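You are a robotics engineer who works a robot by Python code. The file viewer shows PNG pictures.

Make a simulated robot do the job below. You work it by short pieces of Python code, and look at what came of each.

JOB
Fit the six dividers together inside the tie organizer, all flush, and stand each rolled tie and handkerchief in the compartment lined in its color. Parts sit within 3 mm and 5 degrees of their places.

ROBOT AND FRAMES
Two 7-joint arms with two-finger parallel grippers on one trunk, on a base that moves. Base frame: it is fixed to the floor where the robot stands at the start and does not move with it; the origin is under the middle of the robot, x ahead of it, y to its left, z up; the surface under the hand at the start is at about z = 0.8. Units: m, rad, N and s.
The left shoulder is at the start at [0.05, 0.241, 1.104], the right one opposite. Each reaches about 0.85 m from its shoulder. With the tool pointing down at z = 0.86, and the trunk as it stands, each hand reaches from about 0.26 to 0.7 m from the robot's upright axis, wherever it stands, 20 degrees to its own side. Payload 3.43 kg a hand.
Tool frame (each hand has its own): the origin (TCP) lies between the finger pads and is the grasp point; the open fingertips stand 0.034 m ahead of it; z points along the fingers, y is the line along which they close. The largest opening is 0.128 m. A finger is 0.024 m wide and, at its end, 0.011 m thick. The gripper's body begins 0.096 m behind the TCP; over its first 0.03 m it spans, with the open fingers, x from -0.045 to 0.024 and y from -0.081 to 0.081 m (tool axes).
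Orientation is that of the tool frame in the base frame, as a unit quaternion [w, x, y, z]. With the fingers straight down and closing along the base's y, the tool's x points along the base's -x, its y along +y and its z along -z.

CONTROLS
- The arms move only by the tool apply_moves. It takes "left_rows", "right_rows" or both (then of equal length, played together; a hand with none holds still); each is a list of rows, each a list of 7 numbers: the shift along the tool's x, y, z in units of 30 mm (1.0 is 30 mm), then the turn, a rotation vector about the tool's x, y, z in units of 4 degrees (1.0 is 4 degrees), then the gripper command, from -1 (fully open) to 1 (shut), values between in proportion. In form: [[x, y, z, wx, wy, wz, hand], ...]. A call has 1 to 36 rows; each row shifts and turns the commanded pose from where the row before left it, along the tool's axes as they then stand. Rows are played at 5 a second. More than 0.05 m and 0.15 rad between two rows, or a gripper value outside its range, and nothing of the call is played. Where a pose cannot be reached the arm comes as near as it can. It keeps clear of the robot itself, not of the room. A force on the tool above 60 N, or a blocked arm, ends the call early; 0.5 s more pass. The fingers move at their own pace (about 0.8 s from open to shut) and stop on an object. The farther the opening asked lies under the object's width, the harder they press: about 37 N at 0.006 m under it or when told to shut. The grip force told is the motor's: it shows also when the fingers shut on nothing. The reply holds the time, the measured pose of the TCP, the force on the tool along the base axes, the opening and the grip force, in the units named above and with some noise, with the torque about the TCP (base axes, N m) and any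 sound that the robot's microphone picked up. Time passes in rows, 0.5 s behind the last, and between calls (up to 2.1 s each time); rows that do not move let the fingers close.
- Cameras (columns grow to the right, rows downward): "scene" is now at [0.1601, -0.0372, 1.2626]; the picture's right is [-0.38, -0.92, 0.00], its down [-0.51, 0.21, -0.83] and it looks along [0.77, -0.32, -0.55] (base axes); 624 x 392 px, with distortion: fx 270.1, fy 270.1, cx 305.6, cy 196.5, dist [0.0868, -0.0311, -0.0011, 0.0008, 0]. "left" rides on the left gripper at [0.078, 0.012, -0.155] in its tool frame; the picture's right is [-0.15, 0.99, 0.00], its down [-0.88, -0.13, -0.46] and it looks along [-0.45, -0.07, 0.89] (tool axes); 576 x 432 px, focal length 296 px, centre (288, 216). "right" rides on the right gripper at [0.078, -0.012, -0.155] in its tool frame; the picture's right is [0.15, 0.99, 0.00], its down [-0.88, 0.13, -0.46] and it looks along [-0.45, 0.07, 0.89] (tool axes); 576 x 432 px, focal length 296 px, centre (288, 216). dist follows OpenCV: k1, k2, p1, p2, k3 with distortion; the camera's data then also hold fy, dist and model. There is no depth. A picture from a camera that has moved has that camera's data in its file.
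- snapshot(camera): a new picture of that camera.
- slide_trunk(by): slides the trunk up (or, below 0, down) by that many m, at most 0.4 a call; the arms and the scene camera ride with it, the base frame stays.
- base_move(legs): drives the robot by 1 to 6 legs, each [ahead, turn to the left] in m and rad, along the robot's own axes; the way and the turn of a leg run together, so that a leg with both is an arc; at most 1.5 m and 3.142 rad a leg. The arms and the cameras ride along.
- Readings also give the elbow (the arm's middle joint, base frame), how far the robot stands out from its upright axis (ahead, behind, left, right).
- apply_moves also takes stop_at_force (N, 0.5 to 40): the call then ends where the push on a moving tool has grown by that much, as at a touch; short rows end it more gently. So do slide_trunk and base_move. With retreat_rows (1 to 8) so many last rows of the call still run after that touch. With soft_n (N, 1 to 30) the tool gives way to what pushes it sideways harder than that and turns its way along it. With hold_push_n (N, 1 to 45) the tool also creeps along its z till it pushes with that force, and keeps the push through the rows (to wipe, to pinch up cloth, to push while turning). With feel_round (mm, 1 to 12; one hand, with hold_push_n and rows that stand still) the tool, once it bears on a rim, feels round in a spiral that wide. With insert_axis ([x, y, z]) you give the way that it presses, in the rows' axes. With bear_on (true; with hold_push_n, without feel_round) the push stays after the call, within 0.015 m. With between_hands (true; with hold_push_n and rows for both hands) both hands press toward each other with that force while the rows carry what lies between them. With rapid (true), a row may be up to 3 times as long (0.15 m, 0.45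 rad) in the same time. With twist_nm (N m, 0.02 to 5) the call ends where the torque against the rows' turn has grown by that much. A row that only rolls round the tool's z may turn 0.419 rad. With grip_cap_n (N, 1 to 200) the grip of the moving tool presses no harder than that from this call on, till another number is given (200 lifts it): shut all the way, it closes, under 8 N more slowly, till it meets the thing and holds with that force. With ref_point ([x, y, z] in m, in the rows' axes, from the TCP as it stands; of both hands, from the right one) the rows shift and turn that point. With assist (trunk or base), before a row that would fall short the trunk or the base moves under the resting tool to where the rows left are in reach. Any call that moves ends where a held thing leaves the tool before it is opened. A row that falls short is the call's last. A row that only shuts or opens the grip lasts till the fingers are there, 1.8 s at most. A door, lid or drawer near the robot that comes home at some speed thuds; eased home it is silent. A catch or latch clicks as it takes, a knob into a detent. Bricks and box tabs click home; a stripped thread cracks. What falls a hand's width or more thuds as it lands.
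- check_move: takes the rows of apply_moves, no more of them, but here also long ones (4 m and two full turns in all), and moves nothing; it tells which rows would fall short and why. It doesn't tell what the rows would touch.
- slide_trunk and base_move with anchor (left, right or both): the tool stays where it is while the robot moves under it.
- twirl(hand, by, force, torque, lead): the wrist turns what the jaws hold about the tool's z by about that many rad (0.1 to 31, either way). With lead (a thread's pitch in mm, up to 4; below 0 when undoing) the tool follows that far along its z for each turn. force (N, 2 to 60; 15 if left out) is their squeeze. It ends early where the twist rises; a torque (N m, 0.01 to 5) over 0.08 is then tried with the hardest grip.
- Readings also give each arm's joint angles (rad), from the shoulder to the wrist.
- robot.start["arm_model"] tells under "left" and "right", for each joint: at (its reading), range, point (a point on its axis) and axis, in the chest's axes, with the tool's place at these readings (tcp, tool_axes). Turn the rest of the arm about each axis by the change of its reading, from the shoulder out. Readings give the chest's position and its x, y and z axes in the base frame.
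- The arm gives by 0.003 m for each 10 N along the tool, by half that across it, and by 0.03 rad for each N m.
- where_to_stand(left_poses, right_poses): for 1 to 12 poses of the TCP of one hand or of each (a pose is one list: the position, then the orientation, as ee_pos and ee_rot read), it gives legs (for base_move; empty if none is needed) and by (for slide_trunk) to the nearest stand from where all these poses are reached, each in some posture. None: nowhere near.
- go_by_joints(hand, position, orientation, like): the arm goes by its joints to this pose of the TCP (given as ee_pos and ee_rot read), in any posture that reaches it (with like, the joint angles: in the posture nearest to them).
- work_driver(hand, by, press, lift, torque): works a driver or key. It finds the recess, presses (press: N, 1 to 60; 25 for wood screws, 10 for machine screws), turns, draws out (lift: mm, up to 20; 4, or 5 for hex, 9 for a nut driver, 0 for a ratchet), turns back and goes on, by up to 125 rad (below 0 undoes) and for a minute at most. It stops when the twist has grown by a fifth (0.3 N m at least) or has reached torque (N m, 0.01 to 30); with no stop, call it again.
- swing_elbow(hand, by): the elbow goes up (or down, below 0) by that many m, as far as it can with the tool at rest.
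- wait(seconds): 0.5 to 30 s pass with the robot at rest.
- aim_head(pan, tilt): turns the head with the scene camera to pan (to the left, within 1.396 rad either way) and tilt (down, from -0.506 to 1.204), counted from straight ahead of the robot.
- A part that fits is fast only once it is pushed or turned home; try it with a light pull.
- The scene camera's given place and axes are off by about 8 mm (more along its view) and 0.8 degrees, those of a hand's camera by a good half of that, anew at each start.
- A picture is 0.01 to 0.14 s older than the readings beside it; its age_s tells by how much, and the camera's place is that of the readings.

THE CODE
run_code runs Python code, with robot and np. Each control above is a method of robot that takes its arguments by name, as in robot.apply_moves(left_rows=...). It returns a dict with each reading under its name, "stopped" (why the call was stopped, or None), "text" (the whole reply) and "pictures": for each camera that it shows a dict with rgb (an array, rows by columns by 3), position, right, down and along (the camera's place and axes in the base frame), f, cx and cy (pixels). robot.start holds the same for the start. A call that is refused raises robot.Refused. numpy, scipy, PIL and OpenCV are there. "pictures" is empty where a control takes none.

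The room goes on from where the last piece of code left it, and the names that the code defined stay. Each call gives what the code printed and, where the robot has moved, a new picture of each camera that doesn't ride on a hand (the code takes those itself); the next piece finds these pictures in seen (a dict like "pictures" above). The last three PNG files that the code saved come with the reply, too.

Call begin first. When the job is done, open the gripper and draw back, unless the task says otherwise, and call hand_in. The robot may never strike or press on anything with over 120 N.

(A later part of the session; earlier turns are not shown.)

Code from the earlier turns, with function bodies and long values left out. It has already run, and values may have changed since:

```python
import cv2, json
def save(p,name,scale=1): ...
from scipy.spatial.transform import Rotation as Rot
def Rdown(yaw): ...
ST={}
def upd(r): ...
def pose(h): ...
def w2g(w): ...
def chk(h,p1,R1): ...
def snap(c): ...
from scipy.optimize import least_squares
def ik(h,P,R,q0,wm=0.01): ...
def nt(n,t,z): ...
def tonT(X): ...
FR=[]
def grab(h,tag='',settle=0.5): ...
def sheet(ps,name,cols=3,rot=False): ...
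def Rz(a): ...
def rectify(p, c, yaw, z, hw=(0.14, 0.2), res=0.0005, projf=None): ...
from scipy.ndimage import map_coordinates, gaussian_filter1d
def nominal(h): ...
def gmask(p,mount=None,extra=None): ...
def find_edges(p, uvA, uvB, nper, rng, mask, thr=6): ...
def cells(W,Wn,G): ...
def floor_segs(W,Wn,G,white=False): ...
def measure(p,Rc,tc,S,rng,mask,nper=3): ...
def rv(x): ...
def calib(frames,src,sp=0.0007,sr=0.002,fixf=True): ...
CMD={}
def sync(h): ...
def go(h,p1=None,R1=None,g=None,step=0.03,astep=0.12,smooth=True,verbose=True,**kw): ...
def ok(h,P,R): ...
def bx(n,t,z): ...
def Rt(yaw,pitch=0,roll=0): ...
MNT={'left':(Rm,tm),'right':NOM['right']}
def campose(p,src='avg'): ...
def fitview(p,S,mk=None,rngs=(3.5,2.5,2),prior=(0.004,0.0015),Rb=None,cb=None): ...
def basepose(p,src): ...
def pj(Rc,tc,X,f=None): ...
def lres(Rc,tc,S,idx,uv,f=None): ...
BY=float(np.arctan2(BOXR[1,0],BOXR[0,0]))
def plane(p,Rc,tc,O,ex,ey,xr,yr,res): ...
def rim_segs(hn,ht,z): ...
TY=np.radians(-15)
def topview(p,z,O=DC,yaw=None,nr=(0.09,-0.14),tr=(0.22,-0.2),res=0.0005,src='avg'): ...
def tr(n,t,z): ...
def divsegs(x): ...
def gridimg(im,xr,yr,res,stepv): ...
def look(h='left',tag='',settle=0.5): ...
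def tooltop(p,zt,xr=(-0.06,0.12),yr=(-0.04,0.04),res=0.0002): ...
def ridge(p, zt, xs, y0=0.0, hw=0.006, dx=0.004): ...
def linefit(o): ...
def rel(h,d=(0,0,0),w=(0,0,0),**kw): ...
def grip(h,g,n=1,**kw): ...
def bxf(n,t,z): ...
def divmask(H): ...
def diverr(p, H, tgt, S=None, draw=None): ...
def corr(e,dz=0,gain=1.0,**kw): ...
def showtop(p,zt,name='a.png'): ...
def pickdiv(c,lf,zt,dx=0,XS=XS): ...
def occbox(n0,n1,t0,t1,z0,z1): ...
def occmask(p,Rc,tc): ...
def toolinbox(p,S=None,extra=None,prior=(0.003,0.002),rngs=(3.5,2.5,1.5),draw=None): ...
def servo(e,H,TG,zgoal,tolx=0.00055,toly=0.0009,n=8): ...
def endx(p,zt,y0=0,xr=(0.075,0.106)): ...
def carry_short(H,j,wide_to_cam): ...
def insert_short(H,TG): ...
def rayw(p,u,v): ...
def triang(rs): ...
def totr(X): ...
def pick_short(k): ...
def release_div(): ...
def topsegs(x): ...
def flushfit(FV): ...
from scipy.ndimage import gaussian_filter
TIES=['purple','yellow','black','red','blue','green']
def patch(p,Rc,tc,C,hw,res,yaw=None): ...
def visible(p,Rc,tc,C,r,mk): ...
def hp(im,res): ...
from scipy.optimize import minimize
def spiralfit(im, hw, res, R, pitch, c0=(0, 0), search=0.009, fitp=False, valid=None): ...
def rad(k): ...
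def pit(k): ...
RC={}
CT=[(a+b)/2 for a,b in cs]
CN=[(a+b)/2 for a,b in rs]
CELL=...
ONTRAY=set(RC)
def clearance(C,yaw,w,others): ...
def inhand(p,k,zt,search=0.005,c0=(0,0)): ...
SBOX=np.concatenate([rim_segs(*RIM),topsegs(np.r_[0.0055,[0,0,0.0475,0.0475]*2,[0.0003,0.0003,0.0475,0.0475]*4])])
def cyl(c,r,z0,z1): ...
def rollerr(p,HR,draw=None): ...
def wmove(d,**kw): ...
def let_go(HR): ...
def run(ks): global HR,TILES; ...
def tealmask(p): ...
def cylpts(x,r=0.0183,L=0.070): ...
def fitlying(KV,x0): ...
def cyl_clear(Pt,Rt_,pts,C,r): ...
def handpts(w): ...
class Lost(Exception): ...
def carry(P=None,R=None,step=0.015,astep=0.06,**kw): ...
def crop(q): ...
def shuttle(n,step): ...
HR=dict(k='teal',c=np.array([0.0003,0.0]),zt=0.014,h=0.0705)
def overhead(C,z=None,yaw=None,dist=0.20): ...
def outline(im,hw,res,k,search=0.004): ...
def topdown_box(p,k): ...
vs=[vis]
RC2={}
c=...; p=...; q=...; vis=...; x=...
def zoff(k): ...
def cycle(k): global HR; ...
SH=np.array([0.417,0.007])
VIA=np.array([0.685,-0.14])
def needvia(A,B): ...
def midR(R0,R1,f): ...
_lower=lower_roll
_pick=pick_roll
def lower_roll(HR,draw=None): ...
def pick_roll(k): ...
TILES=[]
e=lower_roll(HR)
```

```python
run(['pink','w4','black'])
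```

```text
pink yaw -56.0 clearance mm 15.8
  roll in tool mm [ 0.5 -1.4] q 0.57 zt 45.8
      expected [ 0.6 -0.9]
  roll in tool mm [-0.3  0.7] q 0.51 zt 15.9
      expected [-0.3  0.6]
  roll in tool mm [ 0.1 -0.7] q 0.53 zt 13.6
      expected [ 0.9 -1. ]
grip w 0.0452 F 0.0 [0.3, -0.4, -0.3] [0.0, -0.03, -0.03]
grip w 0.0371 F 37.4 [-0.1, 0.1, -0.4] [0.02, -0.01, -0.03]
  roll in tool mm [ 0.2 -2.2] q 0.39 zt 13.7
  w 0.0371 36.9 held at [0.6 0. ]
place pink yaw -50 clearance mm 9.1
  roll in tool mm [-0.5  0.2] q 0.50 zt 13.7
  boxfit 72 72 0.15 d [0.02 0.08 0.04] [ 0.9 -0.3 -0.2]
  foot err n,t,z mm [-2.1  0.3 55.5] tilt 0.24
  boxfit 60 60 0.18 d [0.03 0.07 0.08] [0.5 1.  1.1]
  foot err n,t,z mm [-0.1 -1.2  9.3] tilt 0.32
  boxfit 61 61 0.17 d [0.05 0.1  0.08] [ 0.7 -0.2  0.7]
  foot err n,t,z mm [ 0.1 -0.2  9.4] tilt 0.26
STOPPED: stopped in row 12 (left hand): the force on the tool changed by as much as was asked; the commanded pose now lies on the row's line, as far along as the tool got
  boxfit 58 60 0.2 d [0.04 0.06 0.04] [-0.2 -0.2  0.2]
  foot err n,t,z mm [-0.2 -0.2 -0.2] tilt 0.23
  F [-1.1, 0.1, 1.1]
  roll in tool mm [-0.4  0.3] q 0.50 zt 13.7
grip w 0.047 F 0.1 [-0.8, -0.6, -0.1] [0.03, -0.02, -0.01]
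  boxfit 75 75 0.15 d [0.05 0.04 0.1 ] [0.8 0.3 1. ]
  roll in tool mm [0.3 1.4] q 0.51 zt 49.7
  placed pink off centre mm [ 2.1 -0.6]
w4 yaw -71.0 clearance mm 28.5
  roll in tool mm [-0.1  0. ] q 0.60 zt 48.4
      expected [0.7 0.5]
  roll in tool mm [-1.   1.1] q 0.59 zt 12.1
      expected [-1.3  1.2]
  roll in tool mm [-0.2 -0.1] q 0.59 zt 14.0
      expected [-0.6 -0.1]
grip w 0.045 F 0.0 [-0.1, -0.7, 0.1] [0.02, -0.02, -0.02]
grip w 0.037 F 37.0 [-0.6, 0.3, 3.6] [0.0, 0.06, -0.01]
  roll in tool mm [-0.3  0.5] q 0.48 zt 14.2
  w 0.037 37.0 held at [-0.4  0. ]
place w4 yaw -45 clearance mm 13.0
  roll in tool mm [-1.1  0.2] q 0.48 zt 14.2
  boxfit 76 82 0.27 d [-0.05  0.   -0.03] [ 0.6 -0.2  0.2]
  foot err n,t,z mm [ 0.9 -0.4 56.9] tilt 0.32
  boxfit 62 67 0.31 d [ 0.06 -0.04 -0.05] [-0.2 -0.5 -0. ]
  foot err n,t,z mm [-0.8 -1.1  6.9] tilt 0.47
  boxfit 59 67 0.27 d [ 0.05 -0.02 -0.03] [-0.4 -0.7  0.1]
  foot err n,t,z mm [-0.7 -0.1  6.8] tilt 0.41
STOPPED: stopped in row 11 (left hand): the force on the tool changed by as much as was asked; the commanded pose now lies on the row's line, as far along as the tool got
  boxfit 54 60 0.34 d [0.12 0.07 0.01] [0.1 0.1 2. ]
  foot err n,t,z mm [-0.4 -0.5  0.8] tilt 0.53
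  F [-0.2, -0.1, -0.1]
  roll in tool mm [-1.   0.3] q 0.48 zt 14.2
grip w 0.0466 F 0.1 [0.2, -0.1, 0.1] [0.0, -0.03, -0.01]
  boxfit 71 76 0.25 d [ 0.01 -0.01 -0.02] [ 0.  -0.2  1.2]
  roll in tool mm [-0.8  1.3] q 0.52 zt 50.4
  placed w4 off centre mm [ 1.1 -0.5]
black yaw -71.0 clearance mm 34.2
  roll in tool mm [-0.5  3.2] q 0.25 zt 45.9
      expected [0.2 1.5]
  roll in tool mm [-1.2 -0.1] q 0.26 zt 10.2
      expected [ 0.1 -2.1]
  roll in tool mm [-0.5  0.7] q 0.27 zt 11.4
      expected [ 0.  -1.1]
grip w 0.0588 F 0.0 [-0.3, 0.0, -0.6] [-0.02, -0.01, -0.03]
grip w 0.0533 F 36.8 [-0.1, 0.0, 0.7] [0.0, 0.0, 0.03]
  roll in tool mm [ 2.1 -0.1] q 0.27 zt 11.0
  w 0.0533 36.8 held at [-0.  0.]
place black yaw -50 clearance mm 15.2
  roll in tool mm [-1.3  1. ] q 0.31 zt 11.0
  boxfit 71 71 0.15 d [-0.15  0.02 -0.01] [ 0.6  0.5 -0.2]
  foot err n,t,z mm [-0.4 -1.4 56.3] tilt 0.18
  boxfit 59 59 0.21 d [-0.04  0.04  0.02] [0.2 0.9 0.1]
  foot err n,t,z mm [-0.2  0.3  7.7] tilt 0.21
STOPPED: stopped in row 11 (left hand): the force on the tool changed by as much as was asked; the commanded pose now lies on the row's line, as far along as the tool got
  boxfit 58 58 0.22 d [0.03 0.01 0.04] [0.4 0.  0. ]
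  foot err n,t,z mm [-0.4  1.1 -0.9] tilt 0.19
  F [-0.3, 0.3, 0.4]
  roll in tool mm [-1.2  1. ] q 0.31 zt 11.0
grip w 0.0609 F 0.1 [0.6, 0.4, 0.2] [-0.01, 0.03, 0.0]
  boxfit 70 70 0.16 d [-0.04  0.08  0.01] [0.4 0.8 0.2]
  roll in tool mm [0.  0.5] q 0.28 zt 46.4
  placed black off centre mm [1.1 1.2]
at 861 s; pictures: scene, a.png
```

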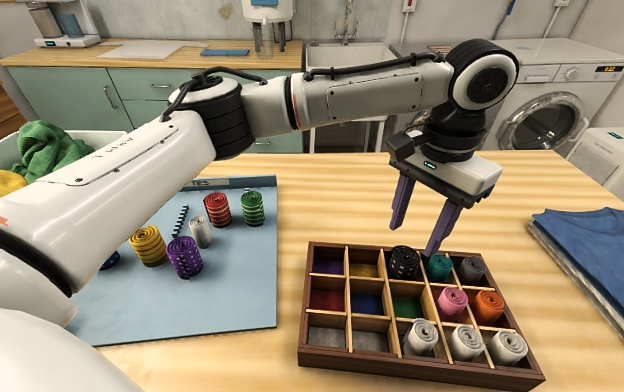

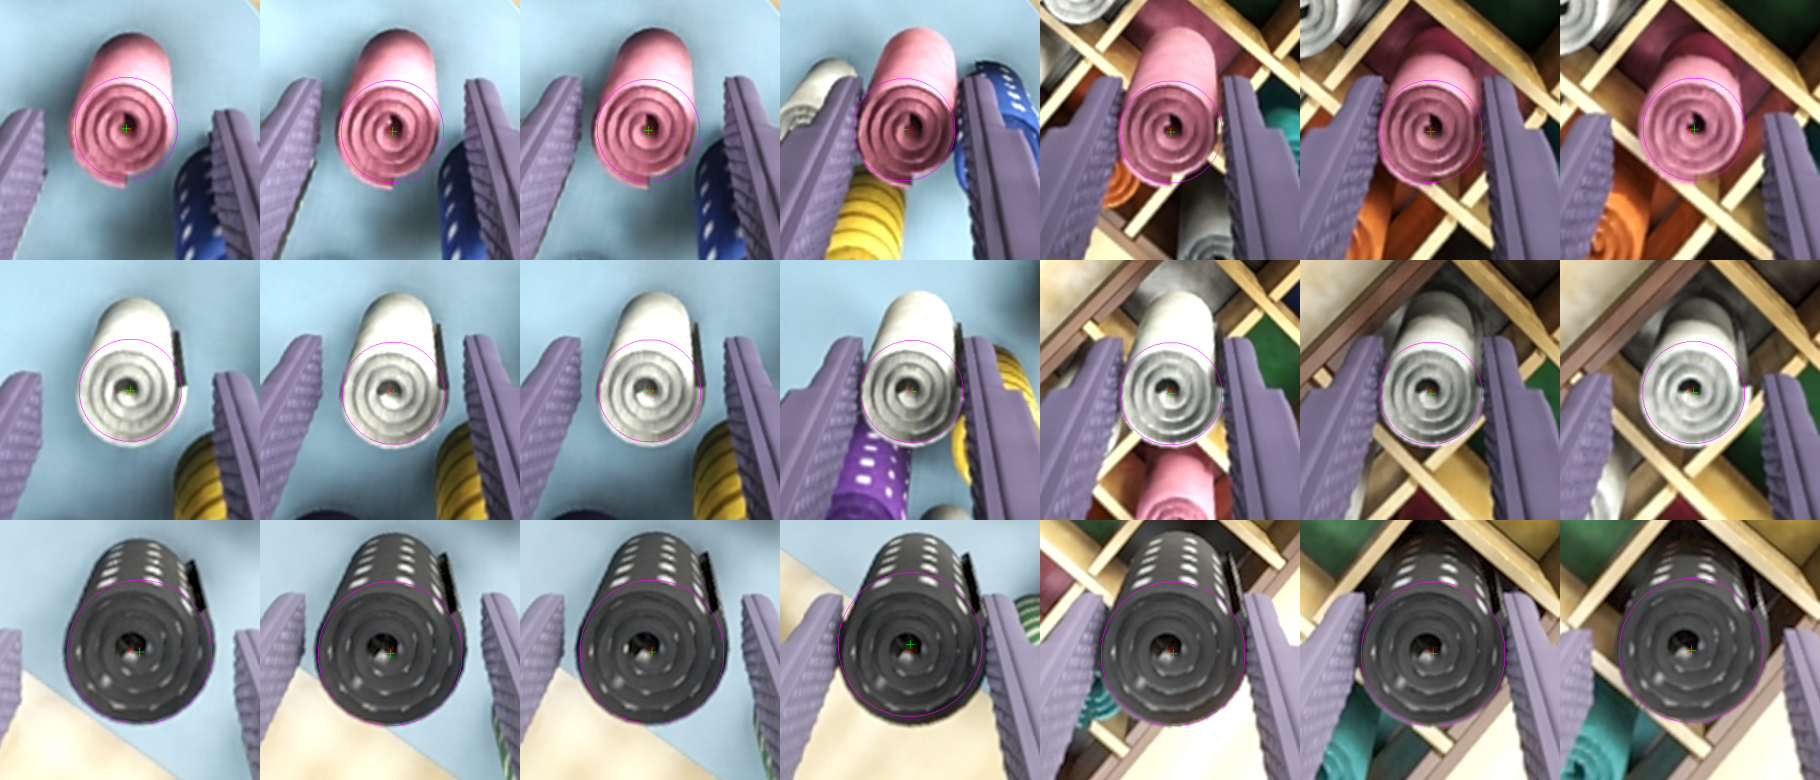

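```python
def rad(k): return 0.0263 if k in TIES else 0.018
run(['green','yellow','w5'])
```

```text
green yaw -71.0 clearance mm 28.3
  roll in tool mm [ 4.1 -1.6] q 0.41 zt 45.1
      expected [ 1.3 -2.5]
  roll in tool mm [4.  1.5] q 0.40 zt 8.9
      expected [1.6 0.6]
  roll in tool mm [2.5 1.6] q 0.41 zt 9.1
      expected [0.2 1.6]
grip w 0.0619 F 0.0 [0.5, 0.0, 0.3] [0.01, -0.02, 0.01]
grip w 0.0523 F 37.5 [-0.9, 0.3, 0.1] [0.01, 0.02, 0.0]
  roll in tool mm [2.5 0.5] q 0.43 zt 9.1
  w 0.0523 37.4 held at [0.6 0. ]
place green yaw -45 clearance mm 9.5
  roll in tool mm [2.5 0.4] q 0.43 zt 9.1
  boxfit 65 65 0.14 d [ 0.01 -0.05 -0.04] [0.3 0.6 0.7]
  foot err n,t,z mm [-0.7 -0.4 55. ] tilt 0.32
  boxfit 57 57 0.18 d [ 0.05  0.01 -0.03] [0.2 0.  0.7]
  foot err n,t,z mm [ 0.2 -0.5  8.7] tilt 0.30
STOPPED: stopped in row 10 (left hand): the force on the tool changed by as much as was asked; the commanded pose now lies on the row's line, as far along as the tool got
  boxfit 58 58 0.22 d [ 0.01  0.02 -0.06] [0.4 0.1 0.4]
  foot err n,t,z mm [ 0.5 -0.7  0.7] tilt 0.29
  F [0.3, -0.8, 0.7]
  roll in tool mm [2.5 0.5] q 0.43 zt 9.1
grip w 0.0635 F 0.0 [-0.8, 0.1, 0.4] [0.0, -0.02, 0.01]
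  boxfit 75 75 0.18 d [ 0.03 -0.06 -0.07] [0.9 0.4 0.4]
  roll in tool mm [ 1.6 -1.1] q 0.41 zt 46.5
  placed green off centre mm [-0.2  0.5]
yellow yaw -71.0 clearance mm 18.0
  roll in tool mm [0.7 0.1] q 0.58 zt 44.1
      expected [ 0.4 -0.1]
  roll in tool mm [-1.3 -0.2] q 0.58 zt 12.8
      expected [-1.3 -0.9]
  roll in tool mm [0.2 0. ] q 0.58 zt 9.0
      expected [ 0.8 -0.8]
grip w 0.0614 F 0.0 [0.4, 0.5, 0.4] [0.01, -0.01, -0.01]
grip w 0.0525 F 36.9 [0.2, 0.7, -0.5] [0.04, 0.0, 0.01]
  roll in tool mm [0.1 0.5] q 0.51 zt 9.0
  w 0.0525 36.7 held at [0.5 0. ]
place yellow yaw -50 clearance mm 13.1
  roll in tool mm [-0.4  0.2] q 0.47 zt 9.0
  boxfit 67 68 0.14 d [ 0.04 -0.    0.04] [0.8 0.2 0.3]
  foot err n,t,z mm [-0.6  0.8 53.8] tilt 0.44
  boxfit 55 55 0.18 d [0.07 0.06 0.06] [-0.3 -0.6  0.5]
  foot err n,t,z mm [ 0.1 -0.8  8. ] tilt 0.50
STOPPED: stopped in row 12 (left hand): the force on the tool changed by as much as was asked; the commanded pose now lies on the row's line, as far along as the tool got
  boxfit 54 54 0.18 d [ 0.04 -0.03 -0.06] [ 1.2 -0.2  1.1]
  foot err n,t,z mm [ 0.8 -1.  -0.3] tilt 0.48
  F [-0.1, 0.7, 0.0]
  roll in tool mm [-0.2  0.4] q 0.49 zt 9.0
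grip w 0.0633 F 0.2 [0.9, 0.6, 0.1] [-0.05, 0.01, -0.01]
  boxfit 75 75 0.16 d [ 0.07  0.02 -0.07] [0.3 0.  1. ]
  roll in tool mm [-0.2 -0. ] q 0.52 zt 43.2
  placed yellow off centre mm [ 1.7 -0.8]
w5 yaw -66.0 clearance mm 16.4
  roll in tool mm [0.1 1.2] q 0.56 zt 45.0
      expected [ 0.9 -0.1]
  roll in tool mm [-1.6 -0.5] q 0.57 zt 14.4
      expected [-1.8 -1.3]
grip w 0.0446 F 0.1 [-0.4, 0.0, -0.3] [-0.02, -0.02, 0.0]
grip w 0.0361 F 37.0 [0.0, -0.1, -0.2] [-0.02, 0.01, -0.02]
  roll in tool mm [-2.   0.4] q 0.43 zt 14.5
  w 0.0361 37.2 held at [-1.7  0. ]
place w5 yaw -45 clearance mm 20.2
  roll in tool mm [-2.5  0.2] q 0.48 zt 14.5
  boxfit 44 56 0.37 d [0.04 0.03 0.21] [ 1.1 -0.5 -1.4]
  foot err n,t,z mm [ 3.4  0.6 54. ] tilt 0.23
  boxfit 44 45 0.32 d [ 0.06  0.14 -0.01] [ 0.3 -0.2  1.1]
  foot err n,t,z mm [-1.9  0.3  9.8] tilt 0.28
  boxfit 43 45 0.26 d [ 0.07  0.11 -0.06] [-0.   0.5  1.7]
  foot err n,t,z mm [-0.9  0.4  9.9] tilt 0.31
  boxfit 44 45 0.28 d [ 0.08  0.1  -0.06] [-0.1  0.5  1.7]
  foot err n,t,z mm [-0.9  0.4  9.9] tilt 0.30
  boxfit 45 46 0.3 d [ 0.07  0.16 -0.09] [ 0.8 -0.5  1.8]
  foot err n,t,z mm [ 0.1  0.5 10.7] tilt 0.27
STOPPED: stopped in row 12 (left hand): the force on the tool changed by as much as was asked; the commanded pose now lies on the row's line, as far along as the tool got
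  boxfit 42 44 0.29 d [ 0.05  0.06 -0.05] [ 0.7 -0.4  1. ]
  foot err n,t,z mm [-0.8  0.2  0.1] tilt 0.27
  F [-0.4, 0.6, 0.4]
  roll in tool mm [-2.5  0.2] q 0.48 zt 14.5
grip w 0.0469 F 0.1 [0.8, 0.0, 0.1] [0.02, 0.01, 0.0]
  boxfit 45 46 0.22 d [ 0.01  0.07 -0.02] [ 0.5 -0.5  1. ]
  roll in tool mm [-3.5  0.3] q 0.54 zt 50.4
  placed w5 off centre mm [-0.1 -0.1]
at 962 s; pictures: scene, a.png
```

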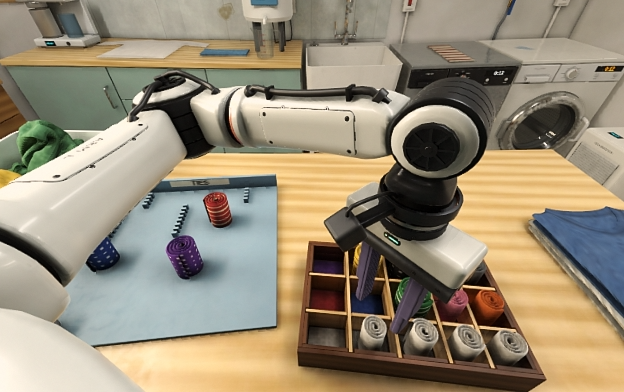

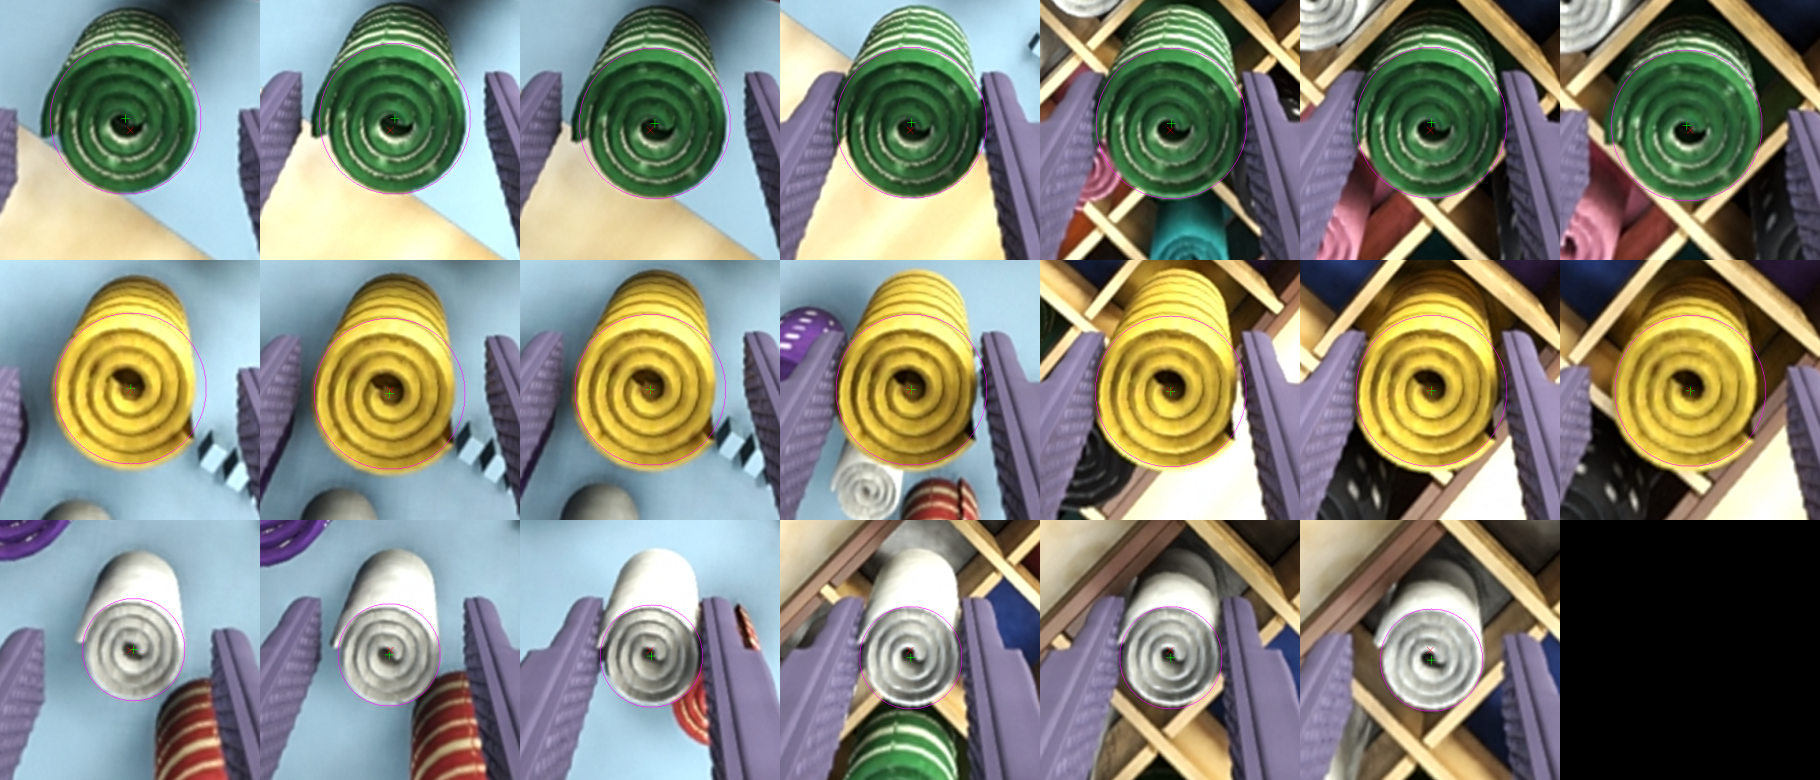

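```python
run(['blue','purple'])
```

```text
blue yaw -71.0 clearance mm 88.7
  roll in tool mm [-0.3 -0.3] q 0.47 zt 47.9
      expected [-0.6 -1.4]
  roll in tool mm [0.1 0.9] q 0.47 zt 8.4
      expected [-1.1  0.8]
grip w 0.0621 F 0.1 [0.5, 0.2, 0.8] [0.0, -0.05, 0.0]
grip w 0.0529 F 36.9 [0.0, -0.2, -0.4] [0.02, -0.05, 0.02]
  roll in tool mm [0.3 0.9] q 0.41 zt 8.4
  w 0.0529 36.7 held at [-0.6  0. ]
place blue yaw -45 clearance mm 9.5
  roll in tool mm [-1.3  0.6] q 0.38 zt 8.4
  boxfit 54 54 0.1 d [ 0.05  0.02 -0.01] [0.5 0.1 0.6]
  foot err n,t,z mm [ 0.4  1.4 56. ] tilt 0.10
  boxfit 48 48 0.13 d [ 0.03  0.1  -0.03] [0.9 0.4 0.6]
  foot err n,t,z mm [-0.  -2.1  8.5] tilt 0.17
  boxfit 49 49 0.13 d [ 0.01  0.13 -0.05] [0.9 0.2 1. ]
  foot err n,t,z mm [-0.1 -1.   8.4] tilt 0.22
  boxfit 49 49 0.14 d [0.05 0.08 0.02] [ 0.1  0.4 -0.2]
  foot err n,t,z mm [0.8 0.  9.1] tilt 0.14
STOPPED: stopped in row 12 (left hand): the force on the tool changed by as much as was asked; the commanded pose now lies on the row's line, as far along as the tool got
  boxfit 49 49 0.15 d [0.03 0.1  0.03] [1.  0.3 0.4]
  foot err n,t,z mm [0.5 0.7 0.2] tilt 0.17
  F [0.9, -0.2, 0.0]
  roll in tool mm [-1.1  0.8] q 0.36 zt 8.4
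grip w 0.0639 F 0.1 [0.5, -0.5, -0.7] [0.01, -0.01, 0.03]
  boxfit 58 58 0.14 d [ 0.01  0.06 -0.08] [ 0.7 -0.6  1.2]
  roll in tool mm [-0.9  0.6] q 0.34 zt 43.0
  placed blue off centre mm [1.2 0.7]
purple yaw -71.0 clearance mm 79.5
  roll in tool mm [1.1 1.2] q 0.46 zt 46.7
      expected [ 1.3 -0.8]
  roll in tool mm [-2.2  0.8] q 0.45 zt 7.4
      expected [-1.6 -0.2]
  roll in tool mm [-0.1  0.7] q 0.46 zt 8.4
      expected [-0.1 -1. ]
grip w 0.0619 F 0.0 [-1.0, -0.7, 0.9] [-0.01, -0.01, -0.02]
grip w 0.0529 F 36.5 [0.6, -0.7, -0.5] [0.0, 0.01, 0.02]
  roll in tool mm [0.1 0.9] q 0.36 zt 8.4
  w 0.0529 36.9 held at [-0.1  0. ]
place purple yaw -50 clearance mm 13.1
  roll in tool mm [-1.1  0.6] q 0.40 zt 8.4
  boxfit 48 48 0.25 d [-0.   -0.04 -0.  ] [0.3 0.3 1.7]
  foot err n,t,z mm [ 1.8 -0.4 58. ] tilt 0.28
  boxfit 37 37 0.26 d [-0.11  0.05  0.01] [ 0.  -0.   0.4]
  foot err n,t,z mm [-0.1  0.5  7.9] tilt 0.33
STOPPED: stopped in row 9 (left hand): the force on the tool changed by as much as was asked; the commanded pose now lies on the row's line, as far along as the tool got
  boxfit 36 37 0.22 d [-0.09  0.06  0.06] [0.  0.3 0.6]
  foot err n,t,z mm [-0.8  0.5  1. ] tilt 0.33
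  F [0.3, 0.3, 0.2]
  roll in tool mm [-0.8  0.7] q 0.42 zt 8.4
grip w 0.0639 F 0.0 [0.2, 0.1, -0.5] [-0.02, 0.01, -0.02]
  boxfit 50 51 0.22 d [-0.08  0.05  0.05] [0.3 0.7 0.2]
  roll in tool mm [-0.7  0.8] q 0.40 zt 46.8
  placed purple off centre mm [0.2 0.4]
at 1029 s; pictures: scene, a.png
```

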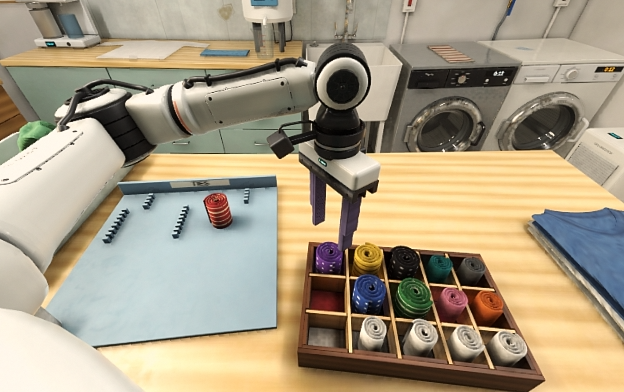

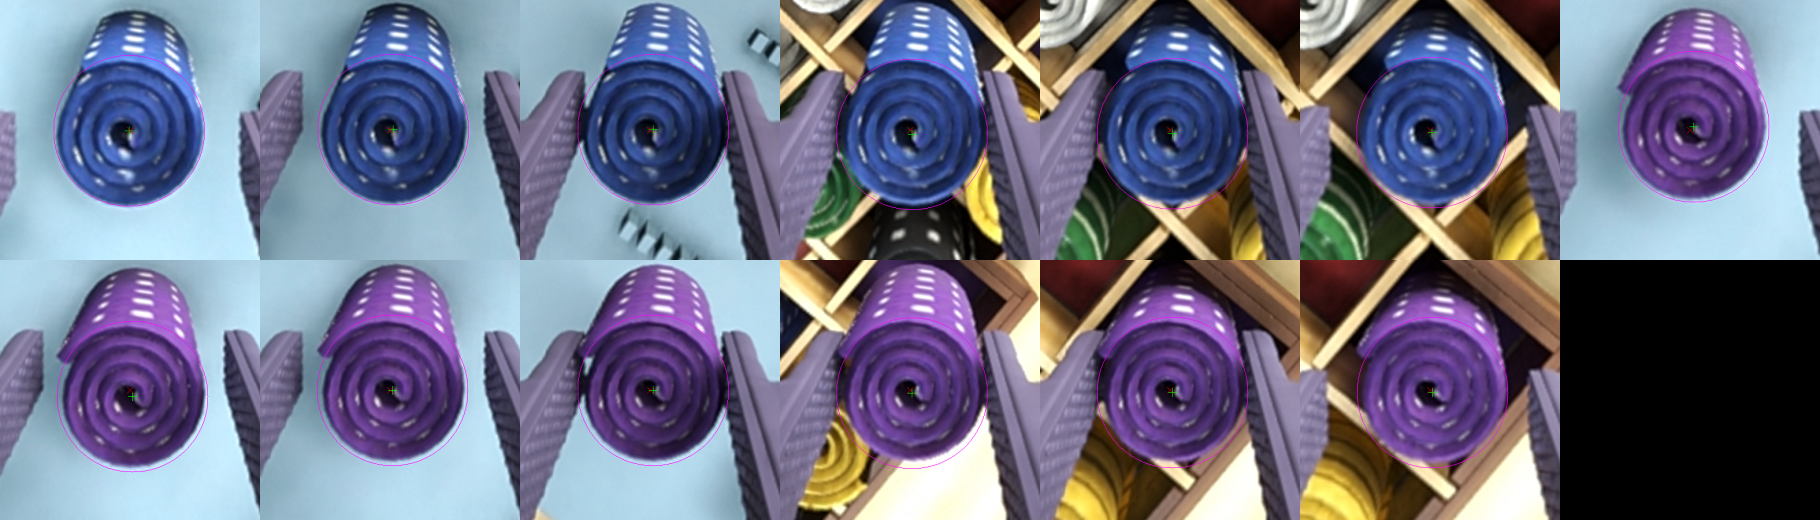

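```python
run(['red'])
go('left',np.r_[VIA,0.975],Rdown(BY-np.pi/4),step=0.035,verbose=False)
for d in(0,25,-25):
    print(d,chk('left',RC['w3']+[0,0,0.012],Rdown(BY-np.pi/4+np.radians(d)))['text'])
```

```text
red yaw -71.0 clearance mm 315.7
  roll in tool mm [ 2.5 -0.9] q 0.38 zt 44.9
      expected [ 0.8 -2. ]
  roll in tool mm [3.  1.3] q 0.37 zt 8.7
      expected [1.4 0.3]
grip w 0.062 F 0.0 [0.0, 0.5, 0.0] [0.01, 0.0, 0.02]
grip w 0.0528 F 37.1 [0.1, -0.5, -0.3] [0.04, -0.03, 0.02]
  roll in tool mm [3.2 0.5] q 0.38 zt 8.7
  w 0.0528 37.1 held at [1.7 0. ]
place red yaw -45 clearance mm 9.5
  roll in tool mm [3.4 0. ] q 0.39 zt 8.7
  boxfit 36 36 0.15 d [-0.05 -0.03 -0.01] [ 0.2 -0.3  2. ]
  foot err n,t,z mm [ 0.4  0.4 56.4] tilt 0.15
  boxfit 31 31 0.1 d [ 0.06 -0.03  0.01] [0.5 0.5 1. ]
  foot err n,t,z mm [-0.2  0.6 10.3] tilt 0.24
STOPPED: stopped in row 11 (left hand): the force on the tool changed by as much as was asked; the commanded pose now lies on the row's line, as far along as the tool got
  boxfit 31 31 0.1 d [0.02 0.03 0.04] [0.4 0.1 1.1]
  foot err n,t,z mm [-0.1  0.8  0.8] tilt 0.30
  F [0.3, 0.1, -0.2]
  roll in tool mm [3.4 0.1] q 0.38 zt 8.7
grip w 0.0639 F 0.0 [-0.2, 0.0, 0.3] [0.0, -0.02, 0.0]
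  boxfit 39 39 0.14 d [-0.03  0.    0.03] [-0.   0.8  1.1]
  roll in tool mm [ 4.  -0.1] q 0.33 zt 46.5
  placed red off centre mm [-1.5  2. ]
0 every row is in reach
25 every row is in reach
-25 every row is in reach
at 1061 s; pictures: scene, a.png
```

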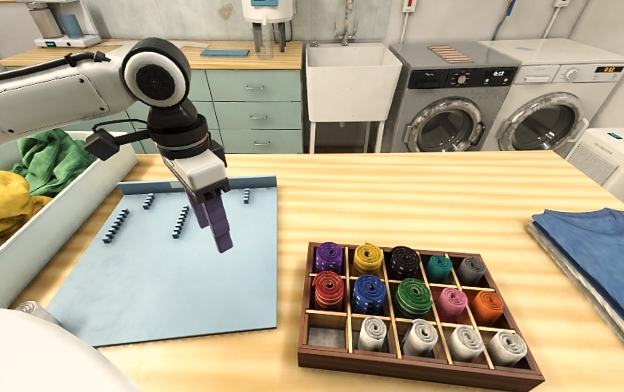

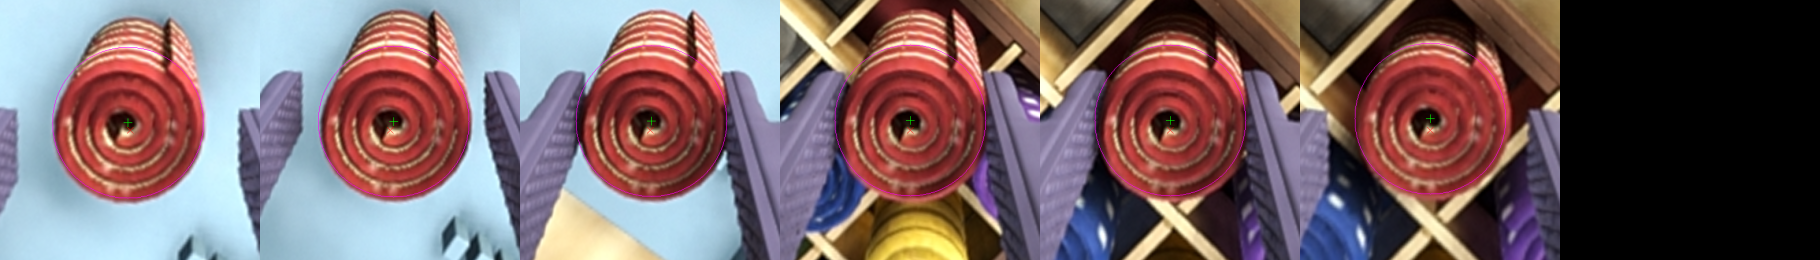

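```python
run(['w3'])
```

```text
w3 yaw -71.0 clearance mm 1000.0
  roll in tool mm [0.6 0.7] q 0.60 zt 45.4
      expected [0.3 0.5]
  roll in tool mm [-0.7 -0.8] q 0.59 zt 15.2
      expected [-0.7 -0.5]
grip w 0.0447 F 0.1 [0.0, -0.3, 0.3] [0.05, -0.01, 0.01]
grip w 0.0368 F 37.2 [-0.5, -0.4, -0.2] [0.0, -0.03, -0.01]
  roll in tool mm [-0.8  0.6] q 0.50 zt 15.2
  w 0.0368 37.4 held at [-0.7  0. ]
place w3 yaw -30 clearance mm 13.2
  roll in tool mm [-1.8 -0.2] q 0.42 zt 15.2
  boxfit 23 23 0.24 d [ 0.01 -0.   -0.04] [ 0.1 -0.   0. ]
  foot err n,t,z mm [-0.5  0.8 57.3] tilt 0.19
  boxfit 23 23 0.19 d [ 0.   -0.01 -0.16] [ 0.3  0.4 -0.2]
  foot err n,t,z mm [-0.  -0.3  8.7] tilt 0.22
STOPPED: stopped in row 11 (left hand): the force on the tool changed by as much as was asked; the commanded pose now lies on the row's line, as far along as the tool got
  boxfit 19 19 0.18 d [-0.02  0.01 -0.18] [-0.5  0.1 -0.2]
  foot err n,t,z mm [ 0.1 -0.9 -1.2] tilt 0.14
  F [0.3, -0.5, 0.0]
  roll in tool mm [-1.8 -0.2] q 0.44 zt 15.2
grip w 0.0468 F 0.0 [-0.3, 0.2, -0.6] [-0.01, 0.02, 0.02]
  boxfit 21 21 0.09 d [-0.    0.02 -0.08] [-0.4 -0.4 -0.5]
  roll in tool mm [-0.4 -0.5] q 0.51 zt 49.7
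  placed w3 off centre mm [ 0.1 -0.8]
at 1094 s; pictures: scene, a.png
```

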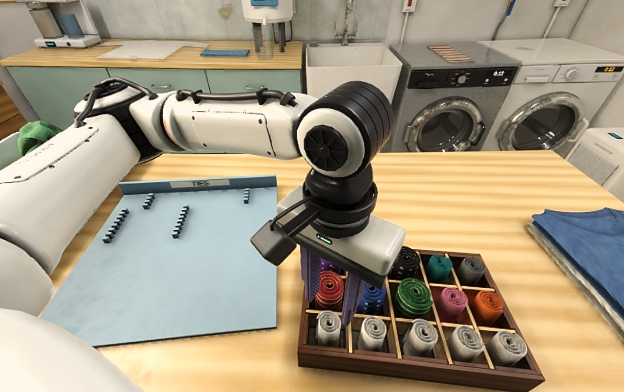

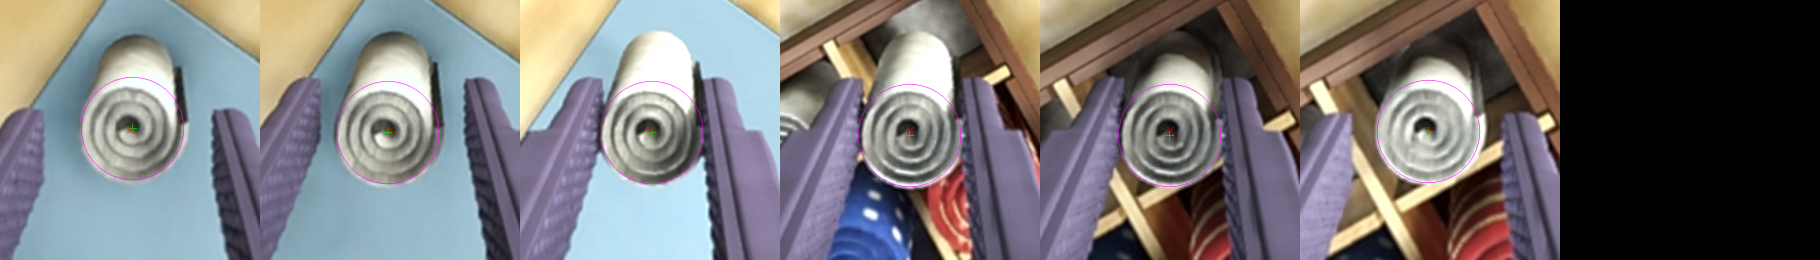

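```python
vs={}; RES={}
go('left',bxf(0.02,0.1,0.16),Rdown(BY),g=1.0,verbose=False)
order=[('w3',0),('w5',0),('w4',0),('w2',0),('w1',0),('orange',0),('pink',0),('green',0),('blue',0),('red',0),('purple',-180),('yellow',-180),('black',-180),('teal',-180),('gray',-180)]
last=0
for k,yw in order:
    i,j=CELL[k]; P,R=overhead(bxf(CN[i],CT[j],0.075),yaw=BY+np.radians(yw),dist=0.225)
    if yw!=last: go('left',P,Rdown(BY-np.pi/2),verbose=False); last=yw
    if not ok('left',P,R): continue
    go('left',P,R,step=0.02,verbose=False); p=look('left','final'); toolinbox(p,SBOX,prior=(0.002,0.0012),rngs=(3,2,1.5))
    x,c,q,vis=topdown_box(p,k); RES[k]=x[:2]; vs[(i,j)]=vis
    print('%7s'%k,'outline',x[:2].round(1),'dR %.1f'%x[3],'texture',c.round(1),'| %.1f mm'%np.hypot(*x[:2]))
sheet([vs[(i,j)] for i in range(3) for j in range(5)],'a.png',cols=5)
```

```text
boxfit 64 64 0.13 d [ 0.07 -0.05  0.06] [-0.4  0.2 -0.3]
     w3 outline [ 0.2 -1.1] dR 0.5 texture [ 0.8 -0.5] | 1.1 mm
  boxfit 64 64 0.17 d [ 0.02 -0.07 -0.03] [ 0.4 -0.3 -0.7]
     w5 outline [-0.4  0.1] dR 0.4 texture [-0.2  0.9] | 0.4 mm
  boxfit 60 60 0.2 d [ 0.03 -0.02 -0.02] [-0.1 -0.3 -0.4]
     w4 outline [ 0.6 -0.6] dR -0.4 texture [1. 0.] | 0.9 mm
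  boxfit 47 47 0.17 d [0.08 0.01 0.05] [ 0.1 -0.5  0.3]
     w2 outline [0.3 0.3] dR 0.5 texture [0.5 1.2] | 0.4 mm
  boxfit 32 32 0.17 d [ 0.06 -0.08  0.01] [-0.1  0.6  0.2]
     w1 outline [-0.3  0.2] dR 0.4 texture [-0.1  0.9] | 0.4 mm
  boxfit 43 43 0.13 d [ 0.09 -0.05 -0.06] [-0.5 -0.1 -0.7]
 orange outline [ 0.4 -0.8] dR 0.2 texture [0.6 0.1] | 0.9 mm
  boxfit 52 52 0.11 d [ 0.05 -0.03  0.02] [-0.1 -0.8  0.5]
   pink outline [ 1.7 -0.6] dR 0.2 texture [1.8 0.1] | 1.8 mm
  boxfit 49 49 0.11 d [ 0.05 -0.04 -0.02] [-0.  -0.2  0.2]
  green outline [ 1.1 -1.2] dR -0.5 texture [1.3 0.9] | 1.7 mm
  boxfit 51 51 0.14 d [ 0.01  0.01 -0.01] [ 0.  -0.4  0.7]
   blue outline [0.1 0.3] dR 0.3 texture [0.4 1.8] | 0.3 mm
  boxfit 42 42 0.15 d [ 0.04  0.04 -0.01] [-0.5  0.3  0.1]
    red outline [-0.6  0.6] dR 0.4 texture [-0.2  2.5] | 0.9 mm
  boxfit 32 32 0.12 d [-0.02 -0.05 -0.01] [ 0.4 -0.8  0.4]
 purple outline [-0.8 -0.2] dR 0.4 texture [-0.7  0.9] | 0.9 mm
  boxfit 42 42 0.09 d [0.04 0.03 0.02] [ 0.2 -0.  -0.6]
 yellow outline [ 1.  -0.8] dR 0.3 texture [ 1.1 -0.3] | 1.2 mm
  boxfit 53 53 0.13 d [0.06 0.04 0.02] [ 0.3 -0.2 -0.1]
  black outline [-1.   1.2] dR 0.2 texture [-0.7  2.8] | 1.5 mm
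  boxfit 57 57 0.11 d [-0.04  0.15 -0.02] [ 1.7 -0.3 -0.5]
   teal outline [-1.3  0.7] dR 0.3 texture [-1.   1.1] | 1.4 mm
  boxfit 45 45 0.1 d [ 0.06  0.05 -0.01] [ 0.8 -0.8  0. ]
   gray outline [-1.7 -0.1] dR 0.3 texture [-1.5  0.3] | 1.7 mm
at 1129 s; pictures: scene, a.png
```

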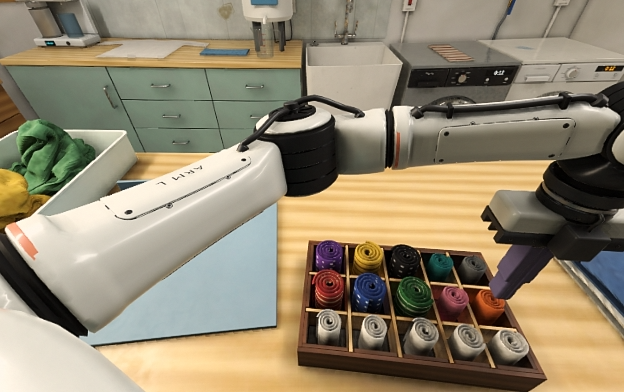

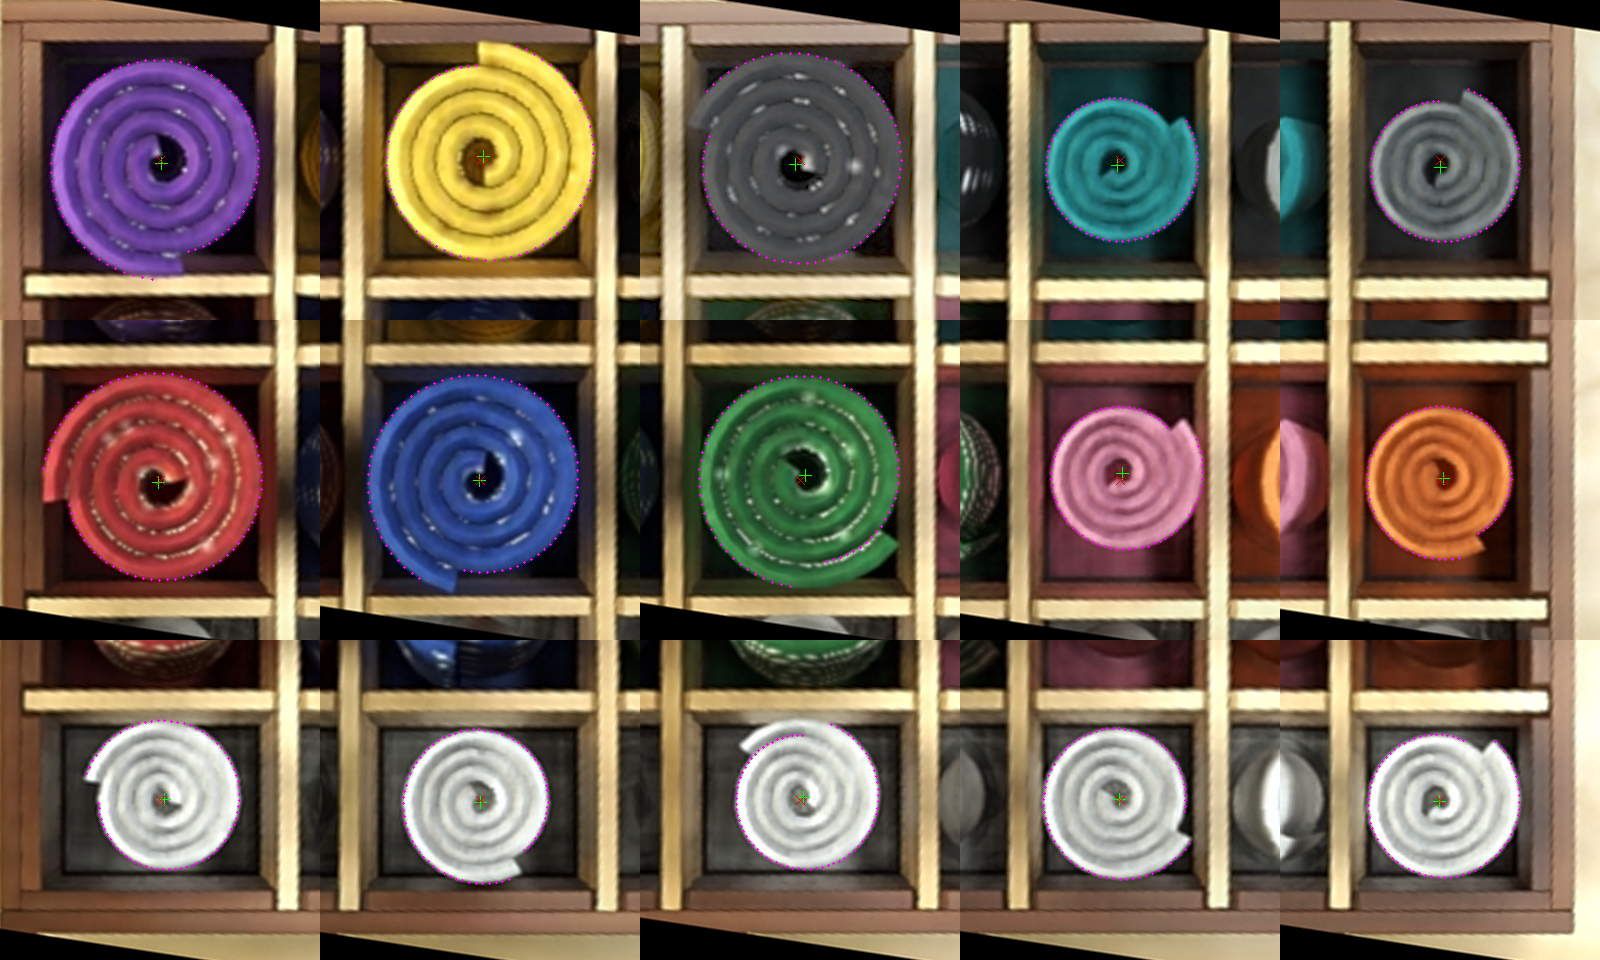

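```python
FF=[q for q in FR if q['tag']=='final']
x=np.r_[0.005,[0,0,0.0465,0.0465]*6]
for rng in(2.5,2,1.5):
    S=topsegs(x); M=[(q,)+measure(q,q['Rcb'],q['tcb'],S,rng,gmask(q,MNT['left'])|occmask(q,q['Rcb'],q['tcb']),2) for q in FF]
    s=least_squares(lambda x:np.concatenate([lres(q['Rcb'],q['tcb'],topsegs(x),i,u) for q,i,u in M if len(i)]),x,loss='cauchy',f_scale=0.3,x_scale=0.001); x=s.x
print((x[1:].reshape(6,4)*1e3).round(1))
P,R=CMD['left']; go('left',[P[0],P[1],1.04],R,verbose=False)
go('left',[0.47,-0.42,1.06],Rdown(BY-np.pi/2),g=-1.0,verbose=False)
Pf=[0.44,-0.365,1.15]; Rf=Rdown(-0.97)
if ok('left',Pf,Rf): go('left',Pf,Rf)
upd(robot.wait(seconds=2)); print(ST['left_grip_width'],ST['right_grip_width'],ST['left_ee_pos'],ST['right_ee_pos'])
save(snap('scene'),'a.png',2); save(snap('left'),'b.png',2)
```

```text
[[ 0.  -0.  47.7 47.4]
 [ 0.   0.1 47.4 47.9]
 [ 0.4  0.4 47.2 49. ]
 [ 0.2  0.3 47.4 47.5]
 [ 0.3  0.4 47.6 47.6]
 [ 0.3  0.4 48.1 47.9]]
left at [ 0.4419 -0.363   1.1522] err mm [1.9 2.  2.2] deg [-0.21 -0.15  0.04] F [0.9, -0.1, 0.3] w 0.128
0.128 0.128 [0.4419, -0.3632, 1.152] [0.195, -0.5548, 1.162]
at 1138 s; pictures: scene, a.png, b.png
```

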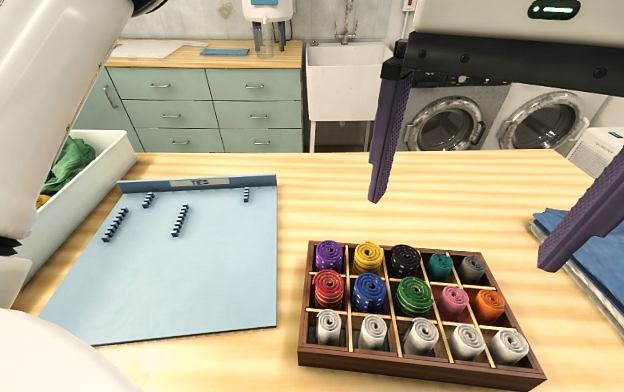

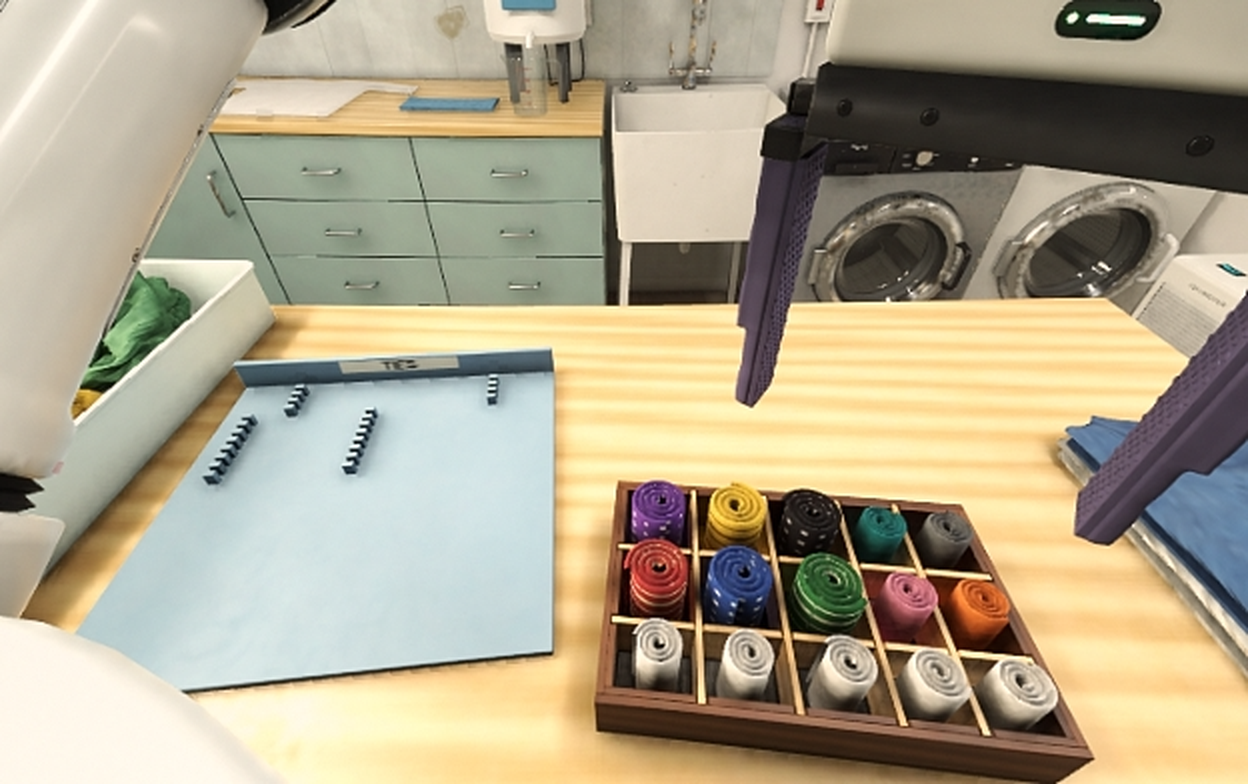

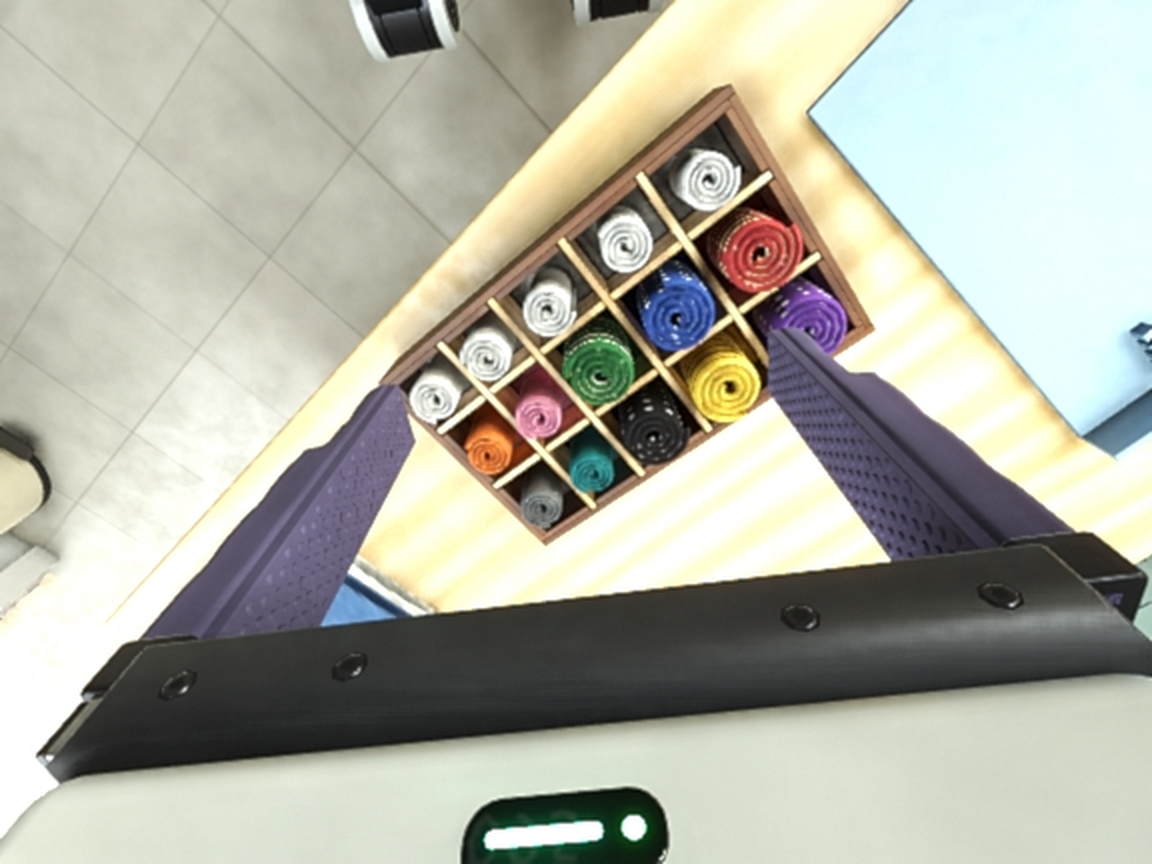

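Request:
hand_in()

```text
Handed in.
```

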